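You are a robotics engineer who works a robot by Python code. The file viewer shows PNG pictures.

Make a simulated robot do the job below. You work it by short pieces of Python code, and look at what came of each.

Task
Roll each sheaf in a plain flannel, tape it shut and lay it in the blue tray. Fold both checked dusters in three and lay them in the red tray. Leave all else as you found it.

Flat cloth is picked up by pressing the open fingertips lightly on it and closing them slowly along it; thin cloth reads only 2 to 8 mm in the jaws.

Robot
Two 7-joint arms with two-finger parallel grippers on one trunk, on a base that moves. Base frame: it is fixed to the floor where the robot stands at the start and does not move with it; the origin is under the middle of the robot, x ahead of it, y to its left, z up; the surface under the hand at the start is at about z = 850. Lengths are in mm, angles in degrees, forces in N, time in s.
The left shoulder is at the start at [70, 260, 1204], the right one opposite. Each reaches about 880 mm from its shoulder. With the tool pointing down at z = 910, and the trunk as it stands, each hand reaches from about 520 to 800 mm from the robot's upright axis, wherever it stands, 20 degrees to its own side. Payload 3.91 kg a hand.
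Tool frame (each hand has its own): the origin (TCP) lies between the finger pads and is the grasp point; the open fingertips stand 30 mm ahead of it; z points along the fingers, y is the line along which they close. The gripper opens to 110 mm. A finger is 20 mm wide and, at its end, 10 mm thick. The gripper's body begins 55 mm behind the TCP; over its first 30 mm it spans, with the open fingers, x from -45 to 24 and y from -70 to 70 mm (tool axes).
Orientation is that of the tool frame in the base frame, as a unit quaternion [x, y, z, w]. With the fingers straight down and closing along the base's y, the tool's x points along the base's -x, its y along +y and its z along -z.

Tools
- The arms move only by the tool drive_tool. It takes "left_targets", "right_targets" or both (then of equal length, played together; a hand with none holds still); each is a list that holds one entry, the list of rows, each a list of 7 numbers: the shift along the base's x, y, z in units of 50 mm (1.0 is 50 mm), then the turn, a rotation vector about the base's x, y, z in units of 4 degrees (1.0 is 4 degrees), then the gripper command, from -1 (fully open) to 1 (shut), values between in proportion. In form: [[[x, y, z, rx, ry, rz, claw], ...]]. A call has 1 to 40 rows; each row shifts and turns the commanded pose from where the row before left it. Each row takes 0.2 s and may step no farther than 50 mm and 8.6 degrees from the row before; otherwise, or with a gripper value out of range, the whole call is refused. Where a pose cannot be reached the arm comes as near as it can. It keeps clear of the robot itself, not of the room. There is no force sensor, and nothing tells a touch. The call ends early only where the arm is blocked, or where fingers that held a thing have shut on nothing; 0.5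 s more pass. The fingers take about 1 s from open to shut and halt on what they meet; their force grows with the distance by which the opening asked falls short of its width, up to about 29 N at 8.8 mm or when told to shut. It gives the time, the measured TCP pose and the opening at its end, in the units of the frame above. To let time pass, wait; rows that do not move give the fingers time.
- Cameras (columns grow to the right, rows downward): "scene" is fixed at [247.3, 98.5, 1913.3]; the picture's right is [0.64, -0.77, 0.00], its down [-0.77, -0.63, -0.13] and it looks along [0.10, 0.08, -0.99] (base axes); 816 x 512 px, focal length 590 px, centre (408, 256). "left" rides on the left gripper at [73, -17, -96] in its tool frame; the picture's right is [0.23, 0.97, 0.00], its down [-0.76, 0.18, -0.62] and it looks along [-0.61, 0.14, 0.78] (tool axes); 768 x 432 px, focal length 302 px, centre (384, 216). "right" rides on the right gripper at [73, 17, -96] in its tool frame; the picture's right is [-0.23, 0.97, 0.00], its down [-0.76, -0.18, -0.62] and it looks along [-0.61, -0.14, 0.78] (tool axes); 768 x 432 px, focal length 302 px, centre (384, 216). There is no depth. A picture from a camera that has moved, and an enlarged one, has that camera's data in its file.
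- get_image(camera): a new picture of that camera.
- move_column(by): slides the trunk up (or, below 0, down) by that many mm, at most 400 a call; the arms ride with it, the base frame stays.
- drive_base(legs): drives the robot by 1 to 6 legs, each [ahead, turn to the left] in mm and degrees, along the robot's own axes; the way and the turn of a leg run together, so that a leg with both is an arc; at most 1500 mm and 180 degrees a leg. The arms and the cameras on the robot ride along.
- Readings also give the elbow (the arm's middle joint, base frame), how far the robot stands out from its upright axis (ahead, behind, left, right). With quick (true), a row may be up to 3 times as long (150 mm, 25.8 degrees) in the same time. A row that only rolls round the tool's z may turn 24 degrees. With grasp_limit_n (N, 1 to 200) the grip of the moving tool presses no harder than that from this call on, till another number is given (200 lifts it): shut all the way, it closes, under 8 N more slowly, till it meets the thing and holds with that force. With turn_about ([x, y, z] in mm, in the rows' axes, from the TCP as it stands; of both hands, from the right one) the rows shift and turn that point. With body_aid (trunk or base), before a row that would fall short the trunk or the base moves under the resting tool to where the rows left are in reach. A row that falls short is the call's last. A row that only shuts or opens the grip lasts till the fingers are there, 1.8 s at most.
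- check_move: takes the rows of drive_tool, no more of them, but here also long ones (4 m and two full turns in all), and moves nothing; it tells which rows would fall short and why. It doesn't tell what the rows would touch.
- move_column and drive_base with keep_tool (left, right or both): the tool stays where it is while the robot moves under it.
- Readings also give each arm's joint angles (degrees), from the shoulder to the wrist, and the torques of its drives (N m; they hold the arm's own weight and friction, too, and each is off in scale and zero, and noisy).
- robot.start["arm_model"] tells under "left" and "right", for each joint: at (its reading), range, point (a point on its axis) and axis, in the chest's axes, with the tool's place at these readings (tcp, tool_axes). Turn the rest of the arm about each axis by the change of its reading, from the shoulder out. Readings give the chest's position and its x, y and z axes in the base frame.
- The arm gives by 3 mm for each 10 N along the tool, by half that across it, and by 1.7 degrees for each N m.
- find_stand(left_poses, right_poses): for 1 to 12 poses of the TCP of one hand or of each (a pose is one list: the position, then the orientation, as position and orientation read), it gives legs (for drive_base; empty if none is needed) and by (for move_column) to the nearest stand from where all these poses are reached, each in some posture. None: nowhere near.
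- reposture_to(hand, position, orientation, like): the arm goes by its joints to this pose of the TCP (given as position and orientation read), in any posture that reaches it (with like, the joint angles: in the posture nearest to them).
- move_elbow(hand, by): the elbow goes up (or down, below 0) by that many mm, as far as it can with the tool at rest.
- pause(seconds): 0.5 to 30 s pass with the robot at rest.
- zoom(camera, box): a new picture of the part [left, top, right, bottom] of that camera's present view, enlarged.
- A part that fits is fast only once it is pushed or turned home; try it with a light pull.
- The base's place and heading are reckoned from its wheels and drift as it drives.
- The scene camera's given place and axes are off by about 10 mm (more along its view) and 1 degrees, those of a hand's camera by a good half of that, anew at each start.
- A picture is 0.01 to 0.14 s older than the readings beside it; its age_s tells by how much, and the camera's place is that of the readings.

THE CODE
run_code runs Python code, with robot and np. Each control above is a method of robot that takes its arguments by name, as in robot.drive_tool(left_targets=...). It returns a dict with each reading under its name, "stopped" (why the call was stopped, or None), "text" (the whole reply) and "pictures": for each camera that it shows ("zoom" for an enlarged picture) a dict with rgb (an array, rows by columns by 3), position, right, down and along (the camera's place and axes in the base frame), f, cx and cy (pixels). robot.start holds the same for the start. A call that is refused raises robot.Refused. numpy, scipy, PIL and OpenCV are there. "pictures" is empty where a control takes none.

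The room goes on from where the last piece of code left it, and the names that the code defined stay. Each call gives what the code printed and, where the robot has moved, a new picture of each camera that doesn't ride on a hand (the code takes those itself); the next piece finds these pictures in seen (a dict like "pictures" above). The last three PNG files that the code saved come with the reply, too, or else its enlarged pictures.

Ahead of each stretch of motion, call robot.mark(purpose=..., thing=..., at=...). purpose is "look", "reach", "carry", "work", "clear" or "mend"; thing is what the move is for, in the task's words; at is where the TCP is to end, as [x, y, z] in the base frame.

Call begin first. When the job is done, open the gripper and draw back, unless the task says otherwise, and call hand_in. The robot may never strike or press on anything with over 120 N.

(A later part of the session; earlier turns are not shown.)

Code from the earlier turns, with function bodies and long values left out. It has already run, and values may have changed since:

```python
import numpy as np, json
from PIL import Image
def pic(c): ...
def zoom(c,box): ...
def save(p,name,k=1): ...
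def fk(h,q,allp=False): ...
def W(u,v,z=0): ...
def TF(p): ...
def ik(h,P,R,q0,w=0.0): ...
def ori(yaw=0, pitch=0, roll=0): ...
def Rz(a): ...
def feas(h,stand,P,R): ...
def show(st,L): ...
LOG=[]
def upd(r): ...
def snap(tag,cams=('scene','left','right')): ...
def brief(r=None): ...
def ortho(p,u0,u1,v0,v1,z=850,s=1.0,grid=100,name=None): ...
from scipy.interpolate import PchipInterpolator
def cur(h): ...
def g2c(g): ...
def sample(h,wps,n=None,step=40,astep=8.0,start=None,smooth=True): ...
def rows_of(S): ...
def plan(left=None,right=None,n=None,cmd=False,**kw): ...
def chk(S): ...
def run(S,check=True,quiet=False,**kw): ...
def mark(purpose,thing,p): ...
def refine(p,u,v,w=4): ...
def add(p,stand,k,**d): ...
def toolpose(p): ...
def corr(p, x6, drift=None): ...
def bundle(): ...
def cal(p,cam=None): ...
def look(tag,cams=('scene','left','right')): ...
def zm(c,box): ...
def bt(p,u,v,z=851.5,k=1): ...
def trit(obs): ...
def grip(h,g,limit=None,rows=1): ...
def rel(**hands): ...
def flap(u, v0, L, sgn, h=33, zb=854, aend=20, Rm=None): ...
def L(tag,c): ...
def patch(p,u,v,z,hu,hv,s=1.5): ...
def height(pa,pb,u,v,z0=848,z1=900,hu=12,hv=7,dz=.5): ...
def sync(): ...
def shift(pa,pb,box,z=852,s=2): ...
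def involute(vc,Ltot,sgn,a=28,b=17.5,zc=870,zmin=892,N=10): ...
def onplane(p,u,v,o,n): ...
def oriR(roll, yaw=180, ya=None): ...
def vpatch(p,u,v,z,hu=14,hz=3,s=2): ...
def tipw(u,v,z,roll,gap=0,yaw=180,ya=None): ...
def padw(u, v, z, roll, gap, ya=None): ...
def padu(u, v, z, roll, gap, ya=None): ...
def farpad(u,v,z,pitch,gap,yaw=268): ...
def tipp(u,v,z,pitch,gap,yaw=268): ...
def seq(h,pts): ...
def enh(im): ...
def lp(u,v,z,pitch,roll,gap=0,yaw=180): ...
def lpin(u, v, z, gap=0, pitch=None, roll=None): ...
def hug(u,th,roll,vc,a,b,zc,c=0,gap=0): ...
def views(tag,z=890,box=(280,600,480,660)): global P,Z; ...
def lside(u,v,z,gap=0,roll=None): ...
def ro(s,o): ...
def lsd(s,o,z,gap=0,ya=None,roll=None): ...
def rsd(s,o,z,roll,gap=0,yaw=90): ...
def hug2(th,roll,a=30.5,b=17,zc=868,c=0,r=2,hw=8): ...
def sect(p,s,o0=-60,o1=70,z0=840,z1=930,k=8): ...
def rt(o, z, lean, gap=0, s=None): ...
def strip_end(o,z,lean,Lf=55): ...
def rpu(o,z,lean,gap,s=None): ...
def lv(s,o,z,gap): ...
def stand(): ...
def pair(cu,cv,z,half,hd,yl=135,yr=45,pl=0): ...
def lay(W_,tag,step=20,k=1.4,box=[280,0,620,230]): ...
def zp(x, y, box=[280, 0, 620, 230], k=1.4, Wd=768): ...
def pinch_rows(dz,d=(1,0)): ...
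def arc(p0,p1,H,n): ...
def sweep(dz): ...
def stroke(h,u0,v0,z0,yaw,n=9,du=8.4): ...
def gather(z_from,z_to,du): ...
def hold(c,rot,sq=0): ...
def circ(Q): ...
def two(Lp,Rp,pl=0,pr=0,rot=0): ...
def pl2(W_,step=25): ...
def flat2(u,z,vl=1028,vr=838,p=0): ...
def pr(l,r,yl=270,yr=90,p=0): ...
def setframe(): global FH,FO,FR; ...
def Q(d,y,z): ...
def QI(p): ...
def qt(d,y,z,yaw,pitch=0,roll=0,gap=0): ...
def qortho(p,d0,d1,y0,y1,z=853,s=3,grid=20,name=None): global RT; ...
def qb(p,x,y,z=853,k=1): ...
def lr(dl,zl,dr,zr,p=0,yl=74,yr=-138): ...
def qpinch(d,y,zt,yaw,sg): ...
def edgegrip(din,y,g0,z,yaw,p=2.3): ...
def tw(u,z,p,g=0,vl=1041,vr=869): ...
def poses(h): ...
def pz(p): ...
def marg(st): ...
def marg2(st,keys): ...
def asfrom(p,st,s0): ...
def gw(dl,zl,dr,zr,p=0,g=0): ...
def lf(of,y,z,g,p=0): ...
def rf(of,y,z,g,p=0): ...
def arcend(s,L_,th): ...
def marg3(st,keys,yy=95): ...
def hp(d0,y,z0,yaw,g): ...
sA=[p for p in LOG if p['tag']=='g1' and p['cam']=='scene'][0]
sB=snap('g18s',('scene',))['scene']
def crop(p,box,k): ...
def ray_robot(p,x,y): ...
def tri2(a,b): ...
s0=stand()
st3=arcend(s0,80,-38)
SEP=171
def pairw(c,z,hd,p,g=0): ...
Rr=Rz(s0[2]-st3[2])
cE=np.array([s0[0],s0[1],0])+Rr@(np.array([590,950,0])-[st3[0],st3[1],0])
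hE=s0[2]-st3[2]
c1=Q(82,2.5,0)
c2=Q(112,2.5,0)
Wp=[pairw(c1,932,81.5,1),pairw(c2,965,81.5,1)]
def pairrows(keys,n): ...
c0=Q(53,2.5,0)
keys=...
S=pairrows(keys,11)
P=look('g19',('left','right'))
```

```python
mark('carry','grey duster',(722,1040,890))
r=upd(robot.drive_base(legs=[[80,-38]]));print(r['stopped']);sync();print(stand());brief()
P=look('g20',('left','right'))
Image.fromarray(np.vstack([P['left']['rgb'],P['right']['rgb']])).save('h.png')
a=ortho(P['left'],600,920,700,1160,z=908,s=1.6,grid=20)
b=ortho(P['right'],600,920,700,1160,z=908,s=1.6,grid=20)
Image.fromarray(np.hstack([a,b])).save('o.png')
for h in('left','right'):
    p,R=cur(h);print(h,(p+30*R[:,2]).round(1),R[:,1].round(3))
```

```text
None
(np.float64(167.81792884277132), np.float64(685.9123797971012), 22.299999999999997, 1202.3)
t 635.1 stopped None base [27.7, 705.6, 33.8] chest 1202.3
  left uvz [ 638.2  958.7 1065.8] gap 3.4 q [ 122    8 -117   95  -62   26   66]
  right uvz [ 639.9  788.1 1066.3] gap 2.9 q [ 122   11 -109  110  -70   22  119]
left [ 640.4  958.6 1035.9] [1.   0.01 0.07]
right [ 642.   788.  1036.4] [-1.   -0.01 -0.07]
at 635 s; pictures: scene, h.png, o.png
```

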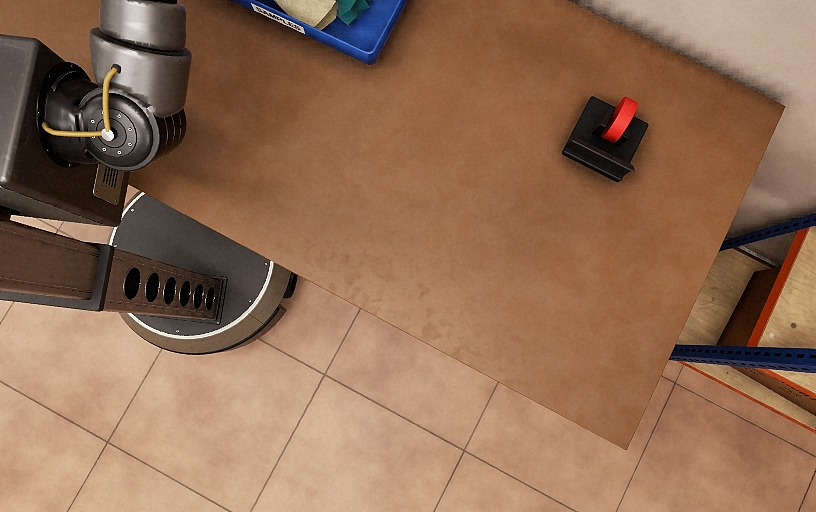

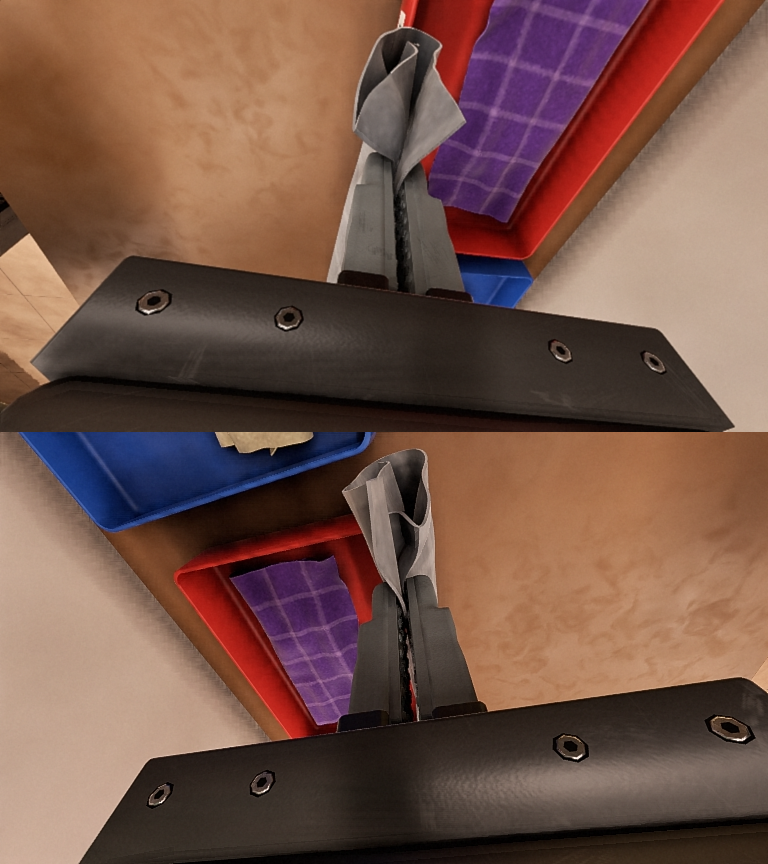

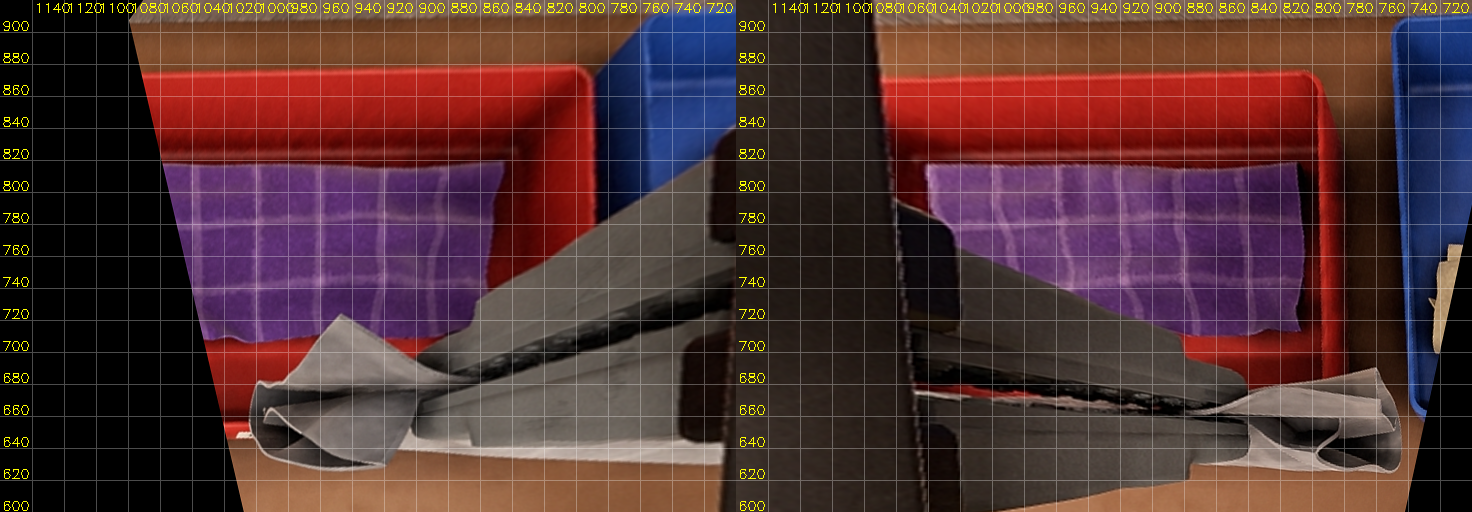

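```python
keys=[(641.2,873.3,1036,0.6,4,0),(715,930,1033,0.7,9,0),(785,954,1010,0.8,15,0),(808,956,968,0.8,18,0)]
S=pairrows(keys,10)
run(S)
P=look('g21',('left','right'))
Image.fromarray(np.vstack([P['left']['rgb'],P['right']['rgb']])).resize((1152,1296),Image.LANCZOS).save('h.png')
a=ortho(P['left'],640,900,940,1160,z=908,s=3,grid=20)
b=ortho(P['right'],640,900,750,970,z=908,s=3,grid=20)
Image.fromarray(np.hstack([a,b])).save('o.png')
```

```text
left rows 10 at [ 797.8 1039.9  997. ] err [ 0.3 -1.4  0.5] [ 0.2  0.2 -0.1] gap 3.4 q [ 107    1 -128   58  -51   22   44]
right rows 10 at [799.6 869.5 997. ] err [-0.3 -0.8  0.5] [-0.  -0.2  0.1] gap 2.9 q [ 111   -3 -125   70  -64   13   96]
at 639 s; pictures: scene, h.png, o.png
```

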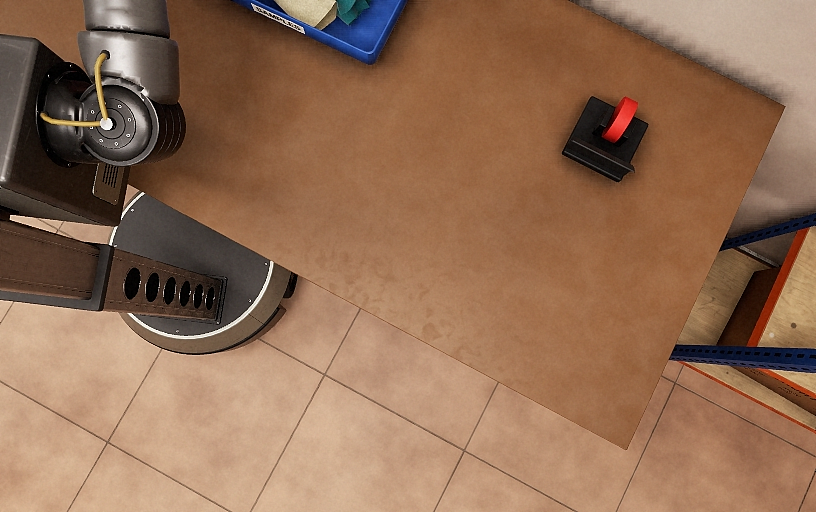

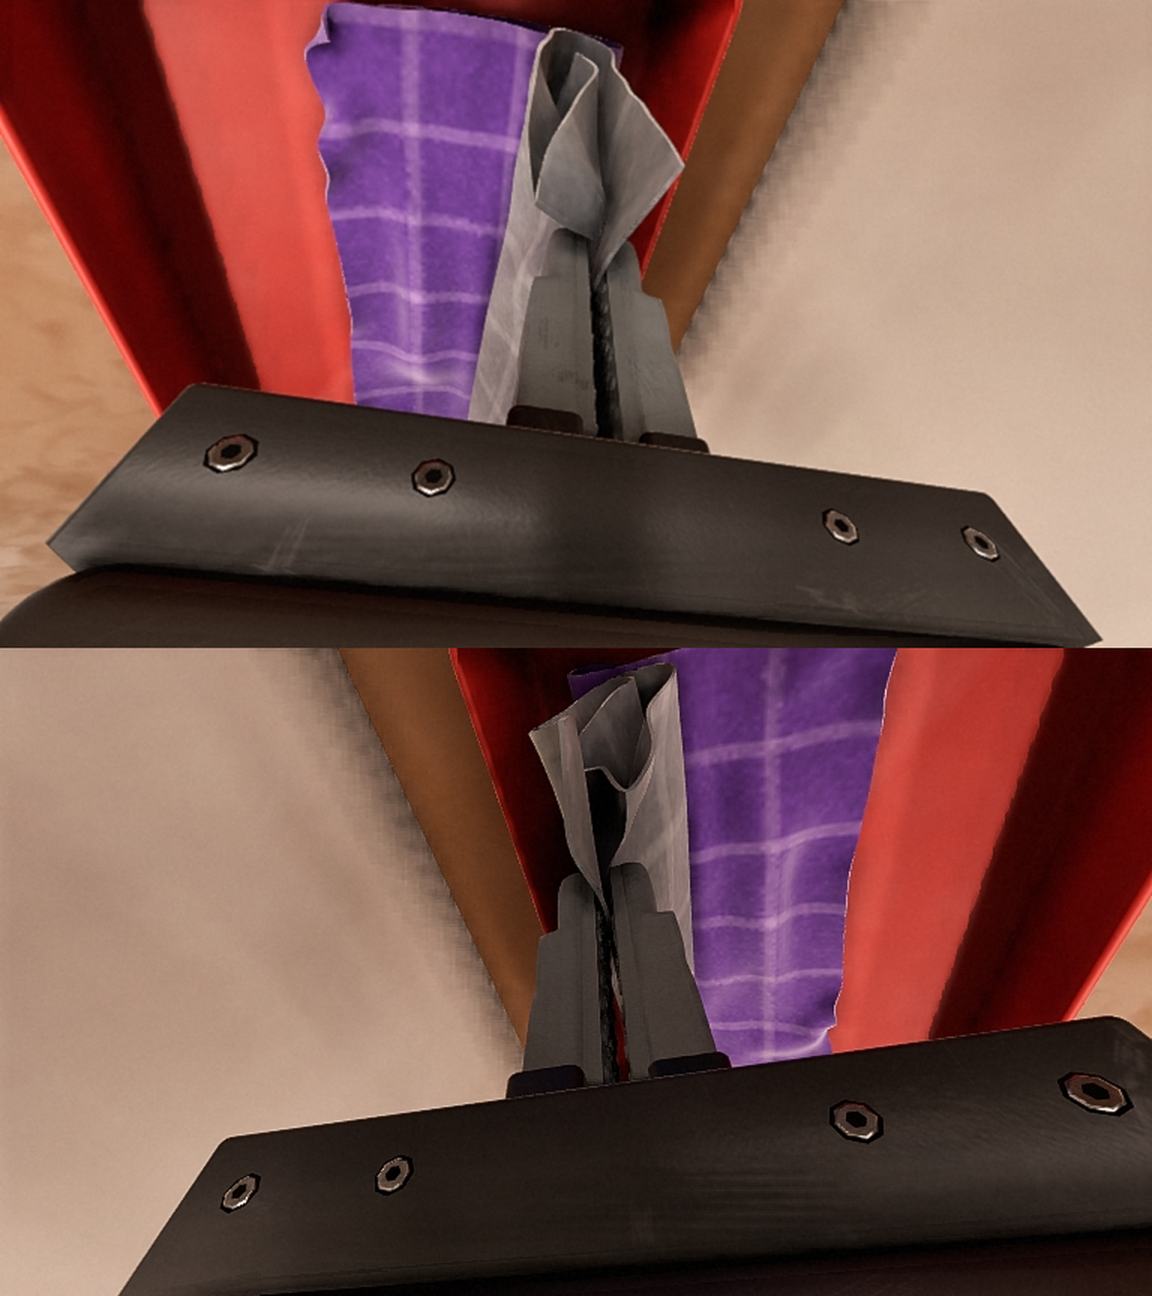

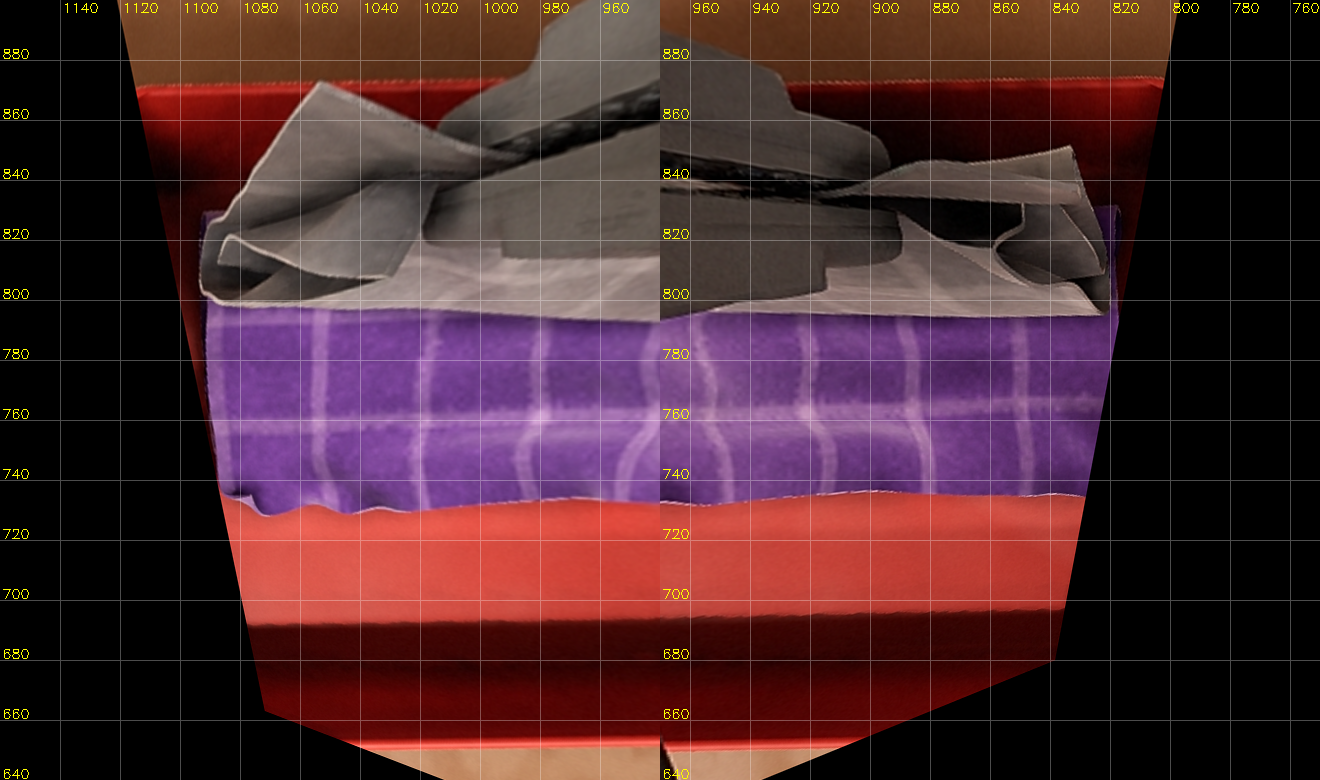

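```python
keys=[(808,956,968,0.8,18,0),(803,956,949,0.8,17,0),(786,956,929,0.8,14,0),(760,956,903,0.8,10,0),(736,956,878,0.8,5,0),(720,956,861.5,0.8,2,0)]
S=pairrows(keys,11)
run(S)
P=look('g22',('left','right'))
Image.fromarray(np.vstack([P['left']['rgb'],P['right']['rgb']])).resize((1152,1296),Image.LANCZOS).save('h.png')
a=ortho(P['left'],650,900,900,1130,z=859,s=3,grid=20)
b=ortho(P['right'],650,900,780,1010,z=859,s=3,grid=20)
Image.fromarray(np.hstack([a,b])).save('o.png')
```

```text
left rows 11 at [ 718.3 1040.2  892.5] err [ 0.5 -1.3  1. ] [-0.2 -0.1 -0.1] gap 3.6 q [  99    3 -126   62  -60   23   41]
right rows 11 at [719.8 869.2 892. ] err [-0.3 -1.3  0.5] [ 0.  -0.2  0. ] gap 3.1 q [ 100   -3 -122   74  -61   16  100]
at 642 s; pictures: scene, h.png, o.png
```

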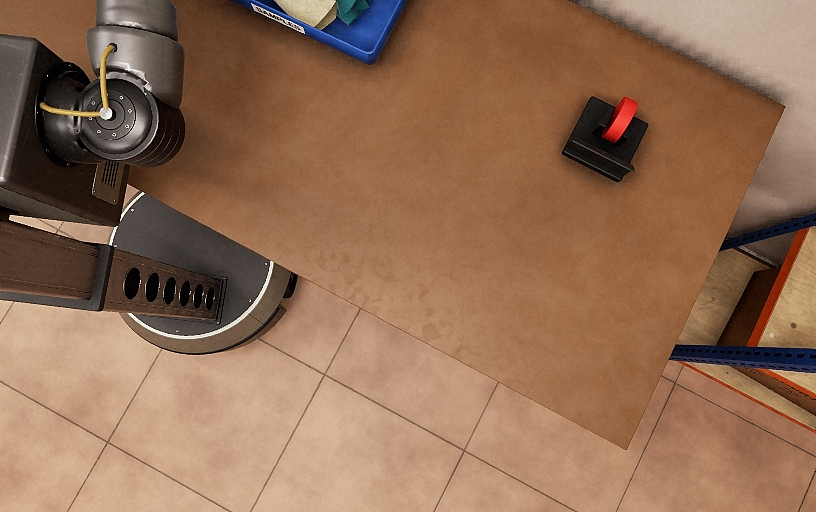

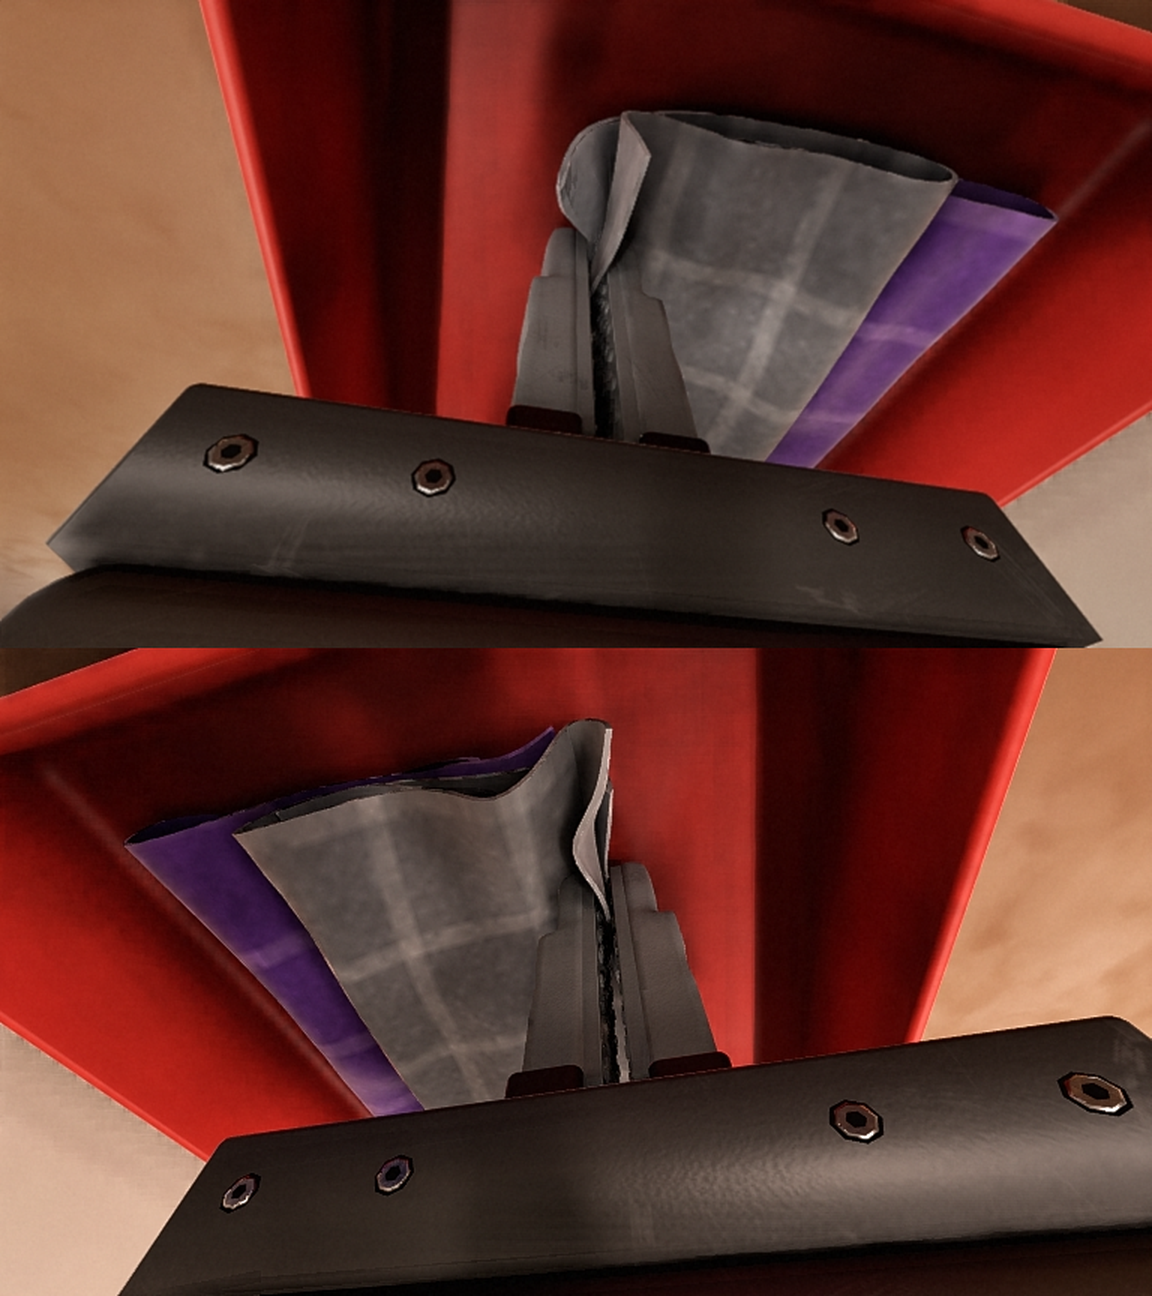

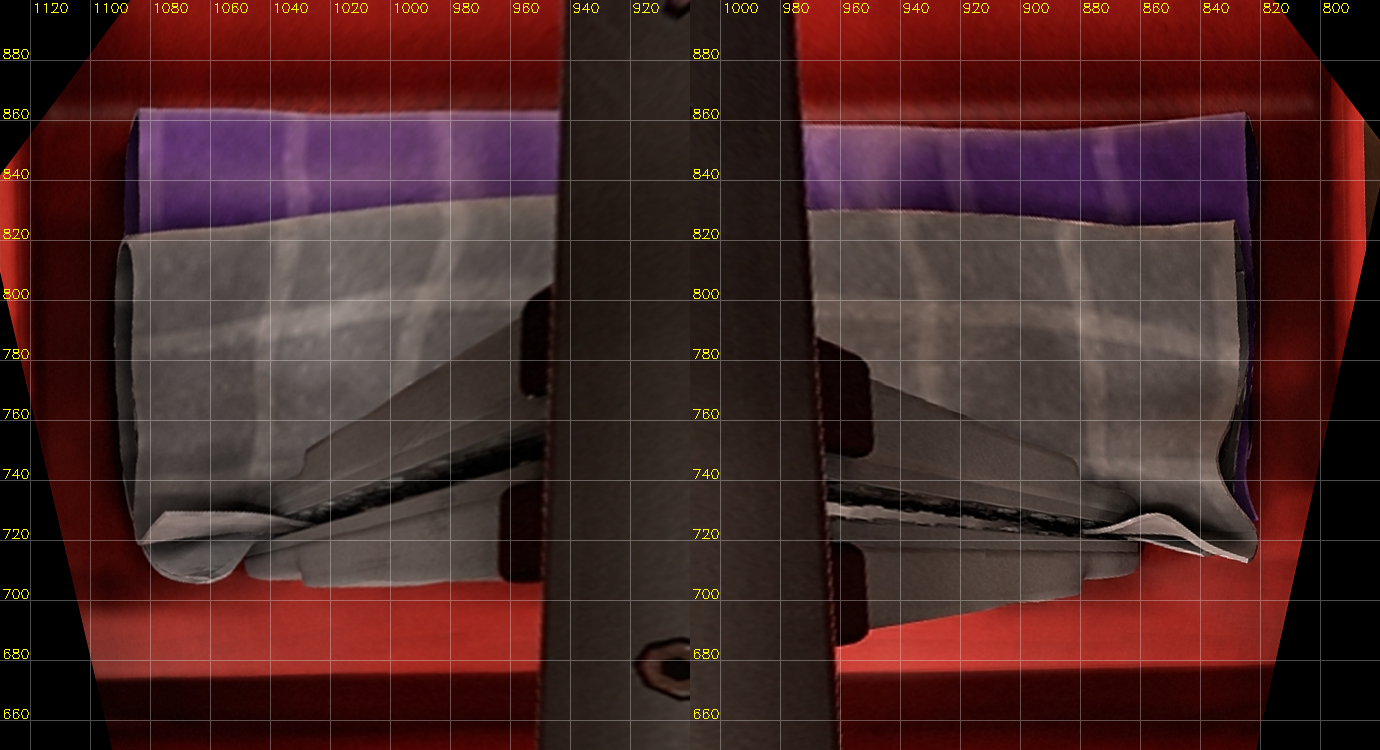

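```python
mark('clear','grey duster',(690,1041,975))
ks=[(719,862,2,7),(716,862,1,13),(710,862,0,14),(703,863,-1,14),(696,865,-2,14),(694,876,-2,16),(695,905,-1,19),(694,932,0,24),(690,950,0,30)]
rows=[pairw((u,956),z,0.8,p,g) for u,z,p,g in ks]
S={'left':seq('left',[r[0] for r in rows]),'right':seq('right',[r[1] for r in rows])}
run(S)
P=look('g23',('left','right'))
Image.fromarray(np.vstack([P['left']['rgb'],P['right']['rgb']])).resize((1152,1296),Image.LANCZOS).save('h.png')
a=ortho(P['left'],650,900,900,1130,z=859,s=3,grid=20)
b=ortho(P['right'],650,900,780,1010,z=859,s=3,grid=20)
Image.fromarray(np.hstack([a,b])).save('o.png')
```

```text
left rows 9 at [ 688.1 1040.6  979.5] err [-0.7 -0.9 -0.5] [0.  0.3 0. ] gap 29.8 q [ 108    7 -121   72  -68   26   44]
right rows 9 at [690.4 869.8 979.7] err [-0.8 -0.7 -0.3] [ 0.   0.  -0.1] gap 30.0 q [ 110   -1 -117   82  -65   24  105]
at 645 s; pictures: scene, h.png, o.png
```

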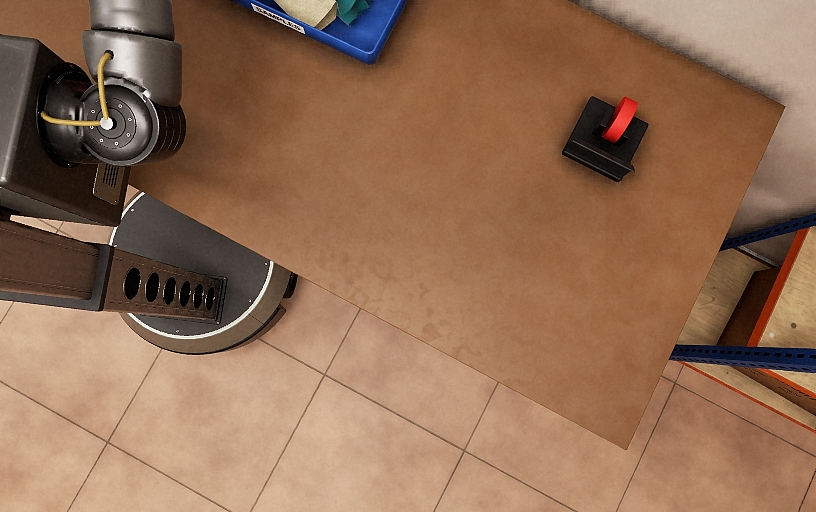

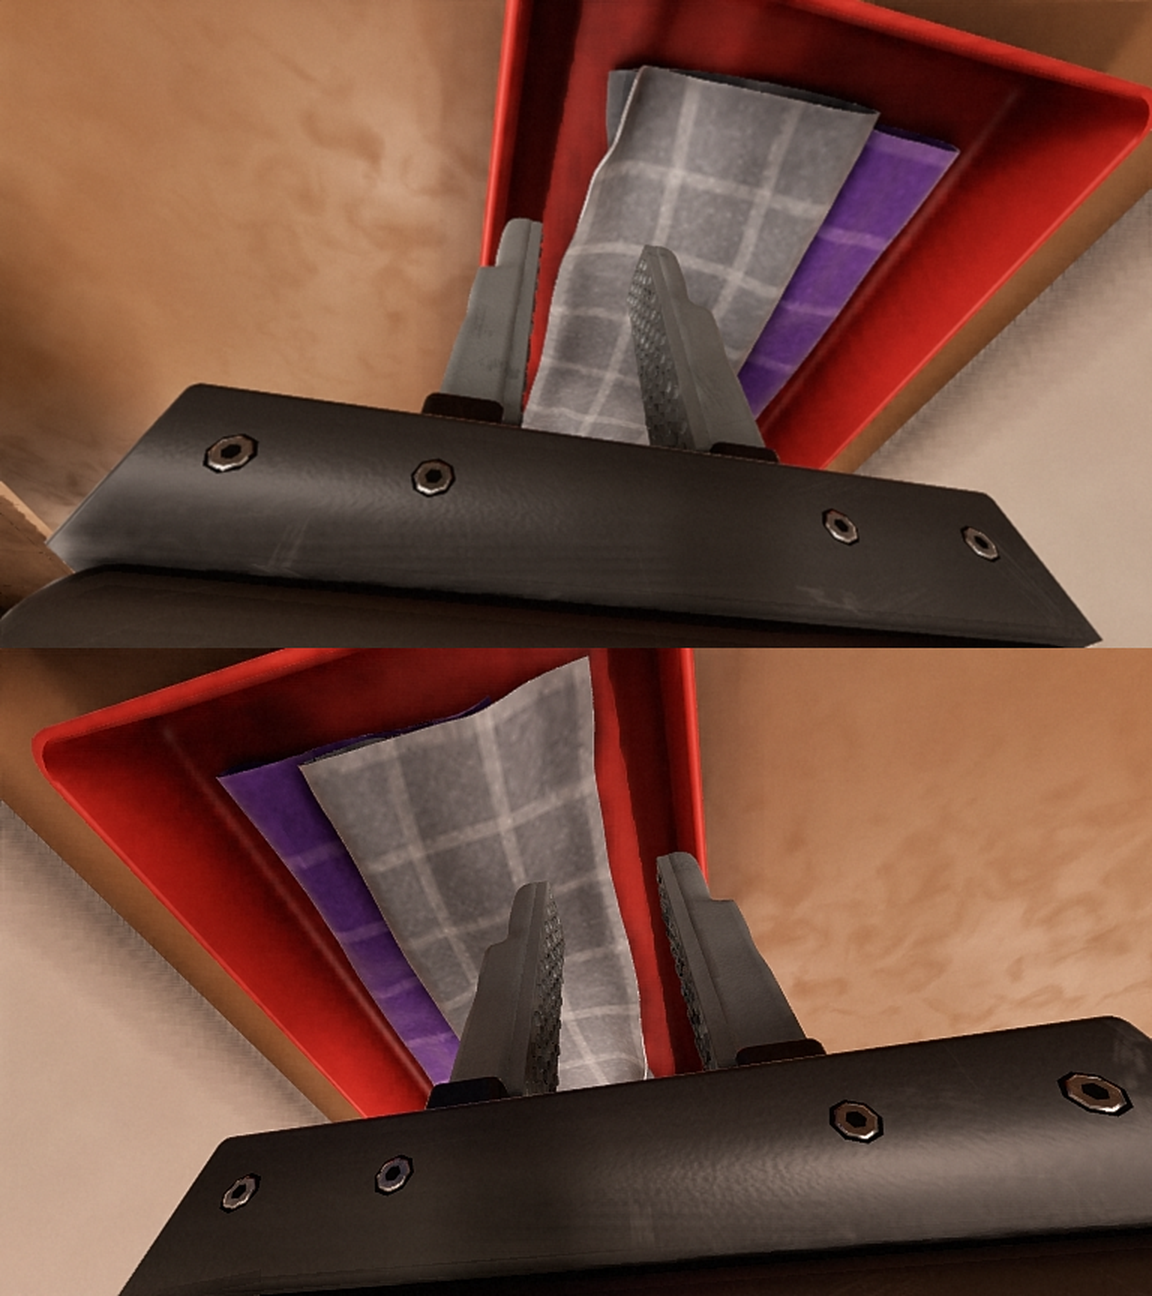

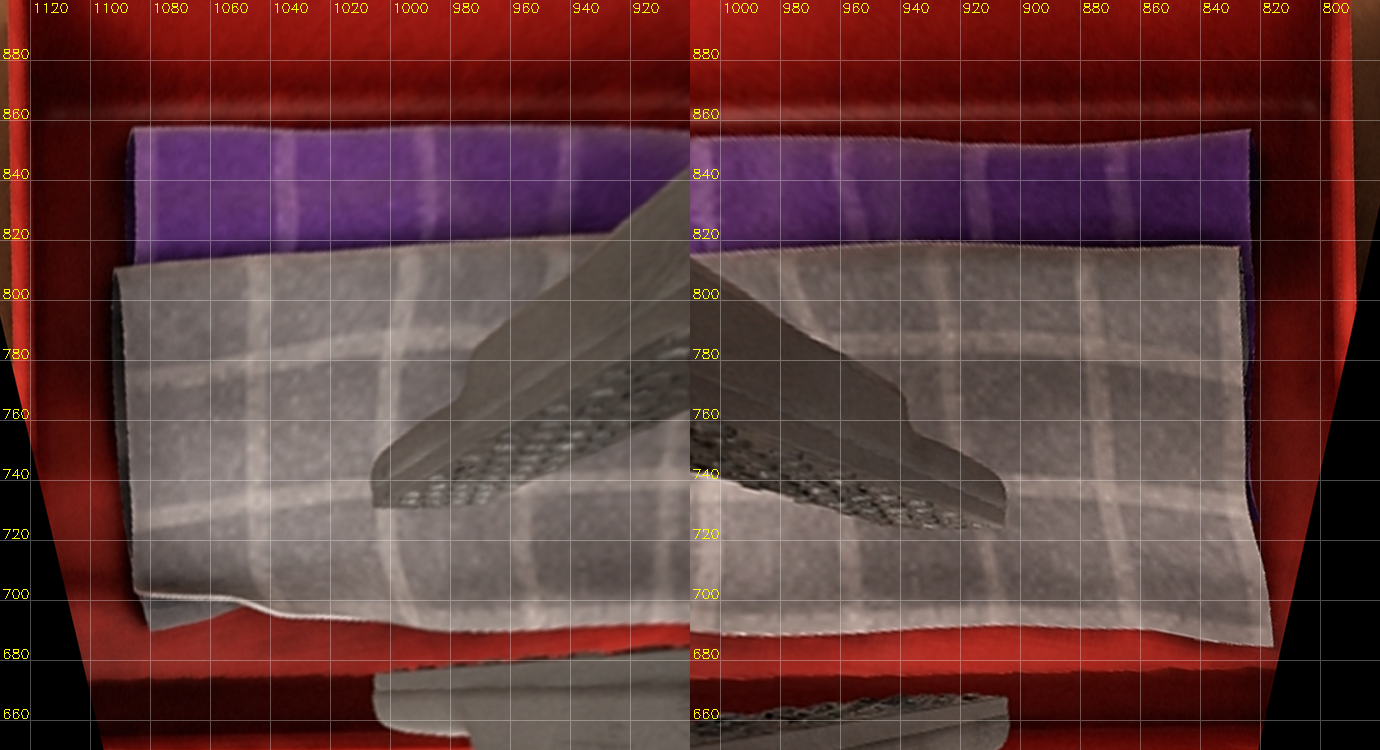

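```python
r=robot.zoom(camera='left',box=[360,20,480,140]);Z=r['pictures']['zoom'];save(Z,'z.png')
r=robot.zoom(camera='right',box=[380,220,480,300]);save(r['pictures']['zoom'],'z2.png')
```

```text
at 645 s; pictures: z.png, z2.png
```

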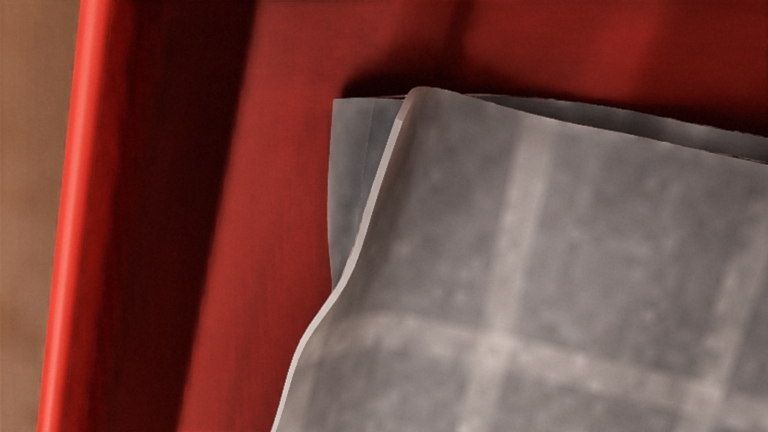

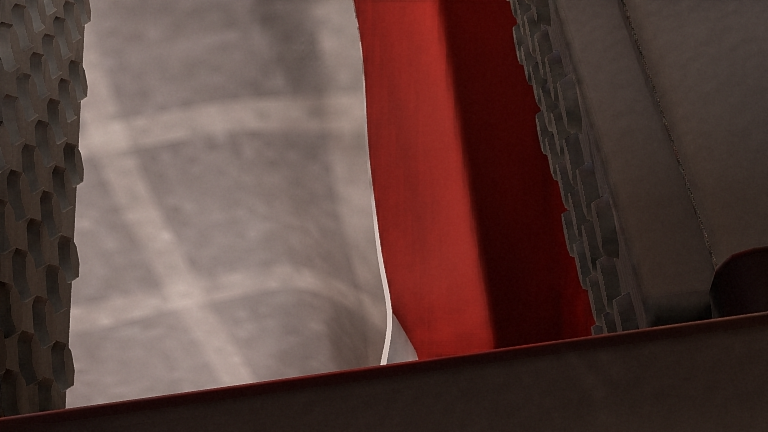

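```python
mark('work','grey duster',(692,1069,888))
pts=[lp(705,1055,925,0,0,16,271),lp(720,1067,895,0,0,5,271),lp(724,1069,874,0,0,3,271),lp(721,1069,867,0,0,3,271),lp(712,1069,865,0,0,3,271),lp(703,1069,863,-1,0,3,271),lp(695,1069,861.5,-2,0,3,271),lp(692,1069,858,-2,0,3,271),lp(692,1069,856.5,-2,0,3,271)]
run({'left':seq('left',pts)})
P=look('g24',('left',));save(P['left'],'h.png',1.5)
```

```text
left rows 9 at [ 692.5 1067.6  888.5] err [-0.5 -1.4  2. ] [ 0.1 -0.3 -0.2] gap 2.4 q [  98    6 -125   64  -64   23   38]
at 647 s; pictures: scene, h.png
```

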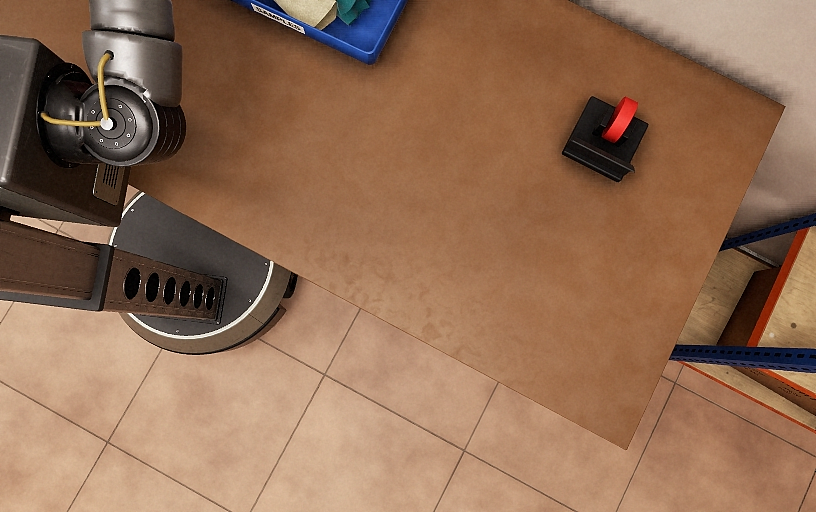

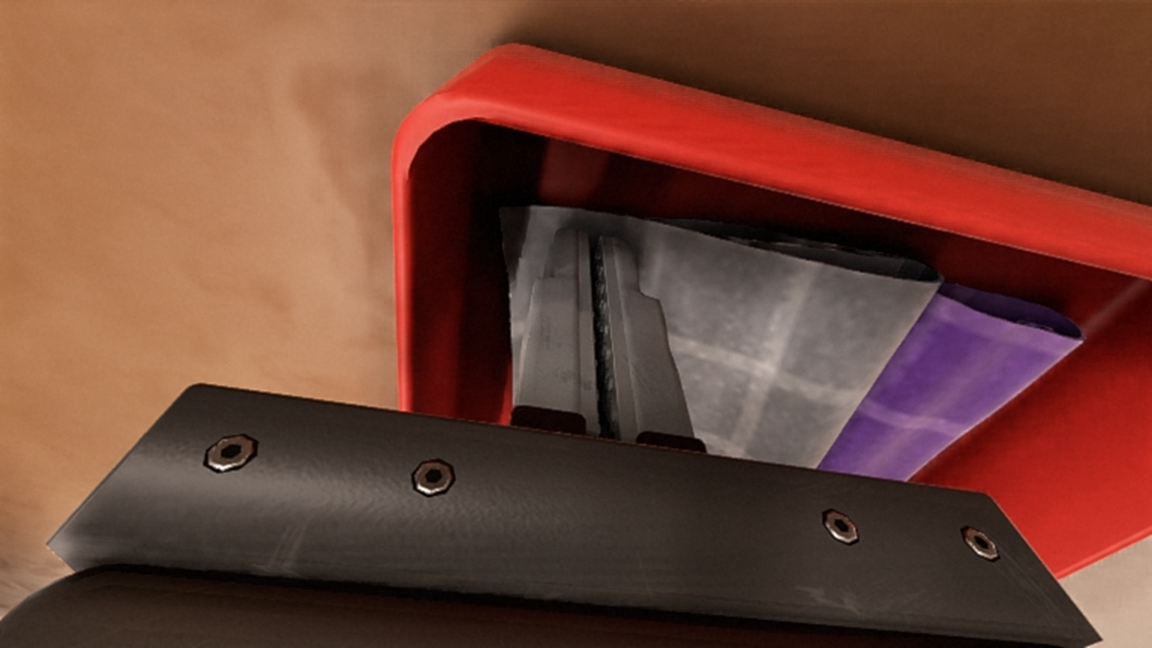

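```python
mark('clear','grey duster',(560,1010,1100))
pts=[lp(692,1069,866,-2,0,3,271),lp(693,1068,890,-1.5,0,6,271),lp(694,1060,925,-1,0,14,271),lp(692,1048,955,0,0,30,271)]
run({'left':seq('left',pts)})
P=look('g25',('left','right'))
Image.fromarray(np.vstack([P['left']['rgb'],P['right']['rgb']])).resize((1152,1296),Image.LANCZOS).save('h.png')
a=ortho(P['left'],650,900,900,1130,z=859,s=3,grid=20)
b=ortho(P['right'],650,900,780,1010,z=859,s=3,grid=20)
Image.fromarray(np.hstack([a,b])).save('o.png')
```

```text
left rows 4 at [ 691.8 1046.6  984.8] err [-0.2 -1.4 -0.2] [ 0.3  0.1 -0.2] gap 30.2 q [ 108    8 -119   70  -70   25   41]
at 648 s; pictures: scene, h.png, o.png
```

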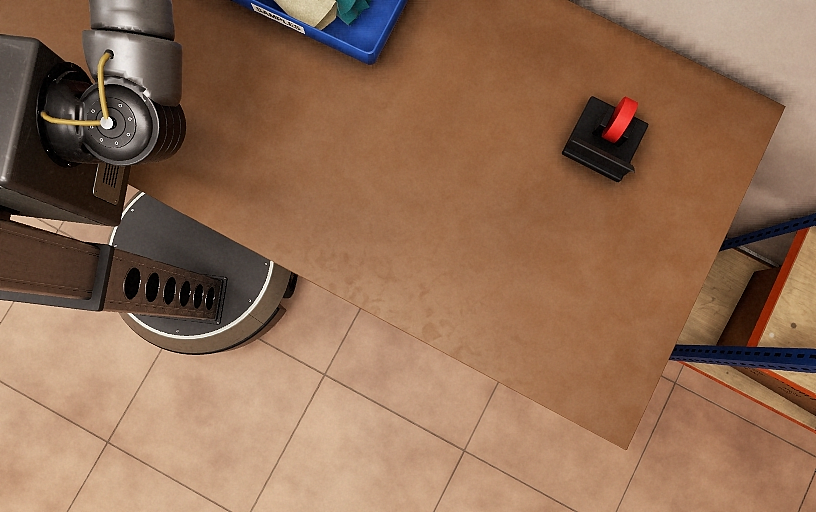

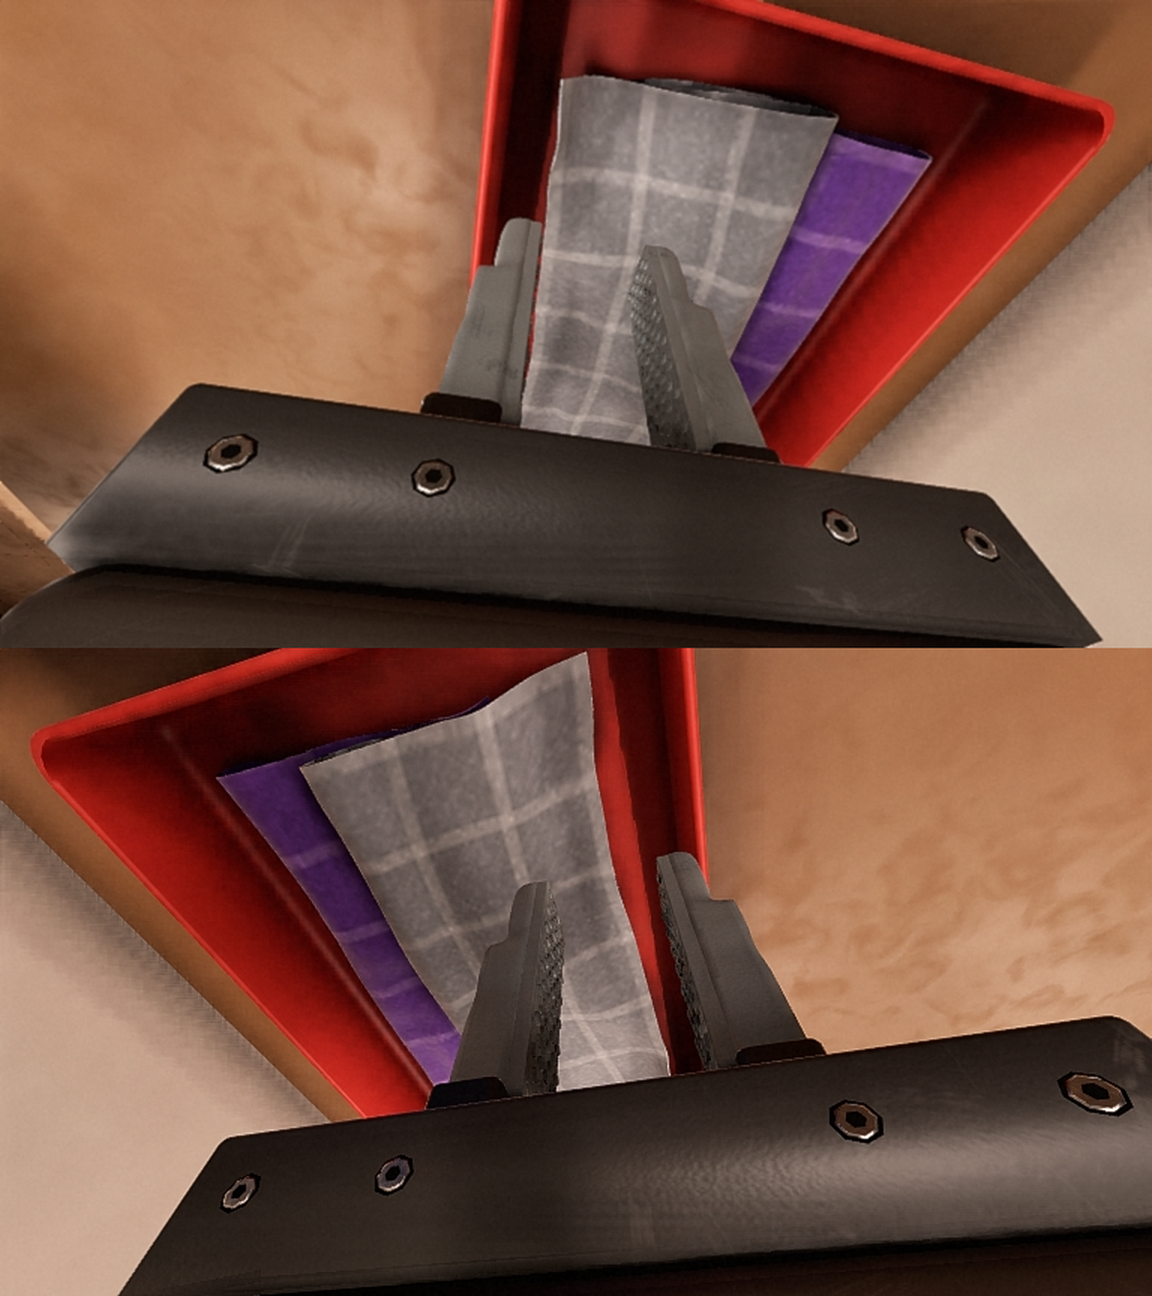

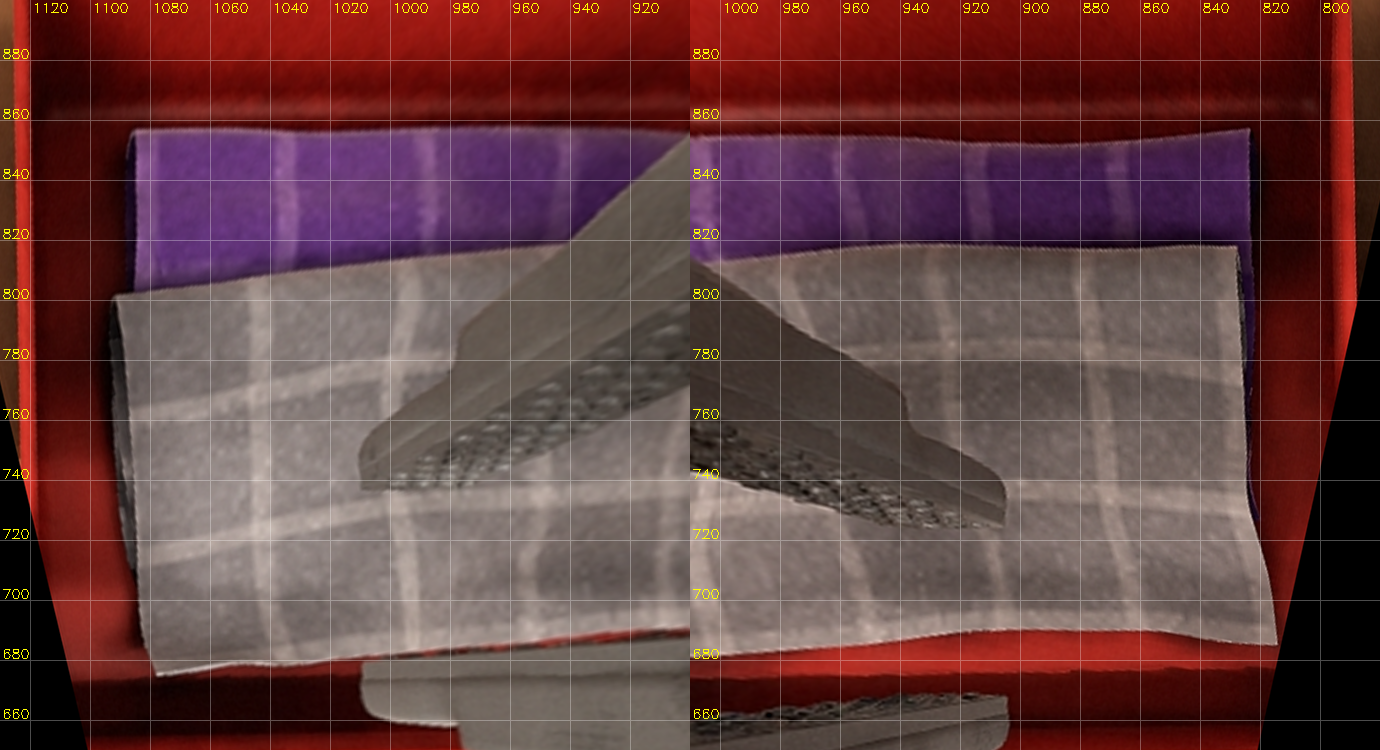

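```python
mark('clear','grey duster',(540,1030,1110))
S=plan(left=[lp(640,1042,1020,0,0,70,271),lp(540,1030,1080,0,0,110,271)],right=[lp(660,800,1025,0,0,70,91),lp(590,520,1090,0,0,110,91)],cmd=True,step=40)
print(chk(S))
run(S)
P=look('fin')
Image.fromarray(np.vstack([P['left']['rgb'],P['right']['rgb']])).resize((1152,1296),Image.LANCZOS).save('h.png')
save(P['scene'],'s.png',1.5)
first=[p for p in LOG if p['cam']=='scene'][0]
save(robot.start['pictures']['scene'] if 'scene' in robot.start['pictures'] else first,'s0.png',1.5)
```

```text
right hand would fall short: row 11 (row 11: joint 3, 4 at its end (1 is at the shoulder); short by 4.0 mm and 0.0 degrees; another posture of the arm reaches the last pose; with body_aid the robot looks for a place from which the rows are in reach)
NOT RUN: right hand would fall short: row 11 (row 11: joint 3, 4 at its end (1 is at the shoulder); short by 4.0 mm and 0.0 degrees; another posture of the arm reaches the last pose; with body_aid the robot looks for a place from which the rows are in reach)
Traceback (most recent call last):
  File "code313", line 4, in <module>
    run(S)
    ~~~^^^
  File "code11", line 45, in run
    print('NOT RUN:',t);raise RuntimeError('out of reach')
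                        ^^^^^^^^^^^^^^^^^^^^^^^^^^^^^^^^^^
RuntimeError: out of reach
at 648 s; pictures: scene
```

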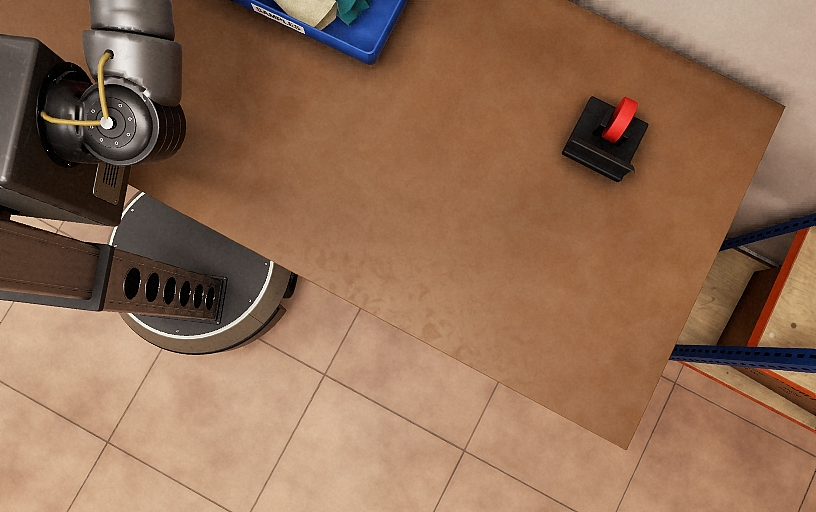

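```python
S=plan(left=[lp(640,1042,1020,0,0,70,271),lp(550,1030,1080,0,0,110,271)],right=[lp(672,800,1025,0,0,70,91),lp(630,560,1090,4,0,110,91)],cmd=True,step=40)
run(S)
P=look('fin')
Image.fromarray(np.vstack([P['left']['rgb'],P['right']['rgb']])).resize((1152,1296),Image.LANCZOS).save('h.png')
save(P['scene'],'s.png',1.2)
first=[p for p in LOG if p['cam']=='scene'][0]
save(robot.start['pictures']['scene'] if 'scene' in robot.start['pictures'] else first,'s0.png',1.2)
```

```text
left rows 9 at [ 549.3 1027.9 1110.5] err [-0.7 -2.1  0.5] [ 0.2 -0.  -0.2] gap 109.9 q [ 129   23 -114  110  -70   31   64]
right rows 9 at [ 627.2  557.4 1119.9] err [-0.7 -2.6 -0. ] [ 0.1  0.2 -0.1] gap 109.9 q [ 144   44 -119  138  -71   29  111]
at 651 s; pictures: scene, h.png, s.png, s0.png
```

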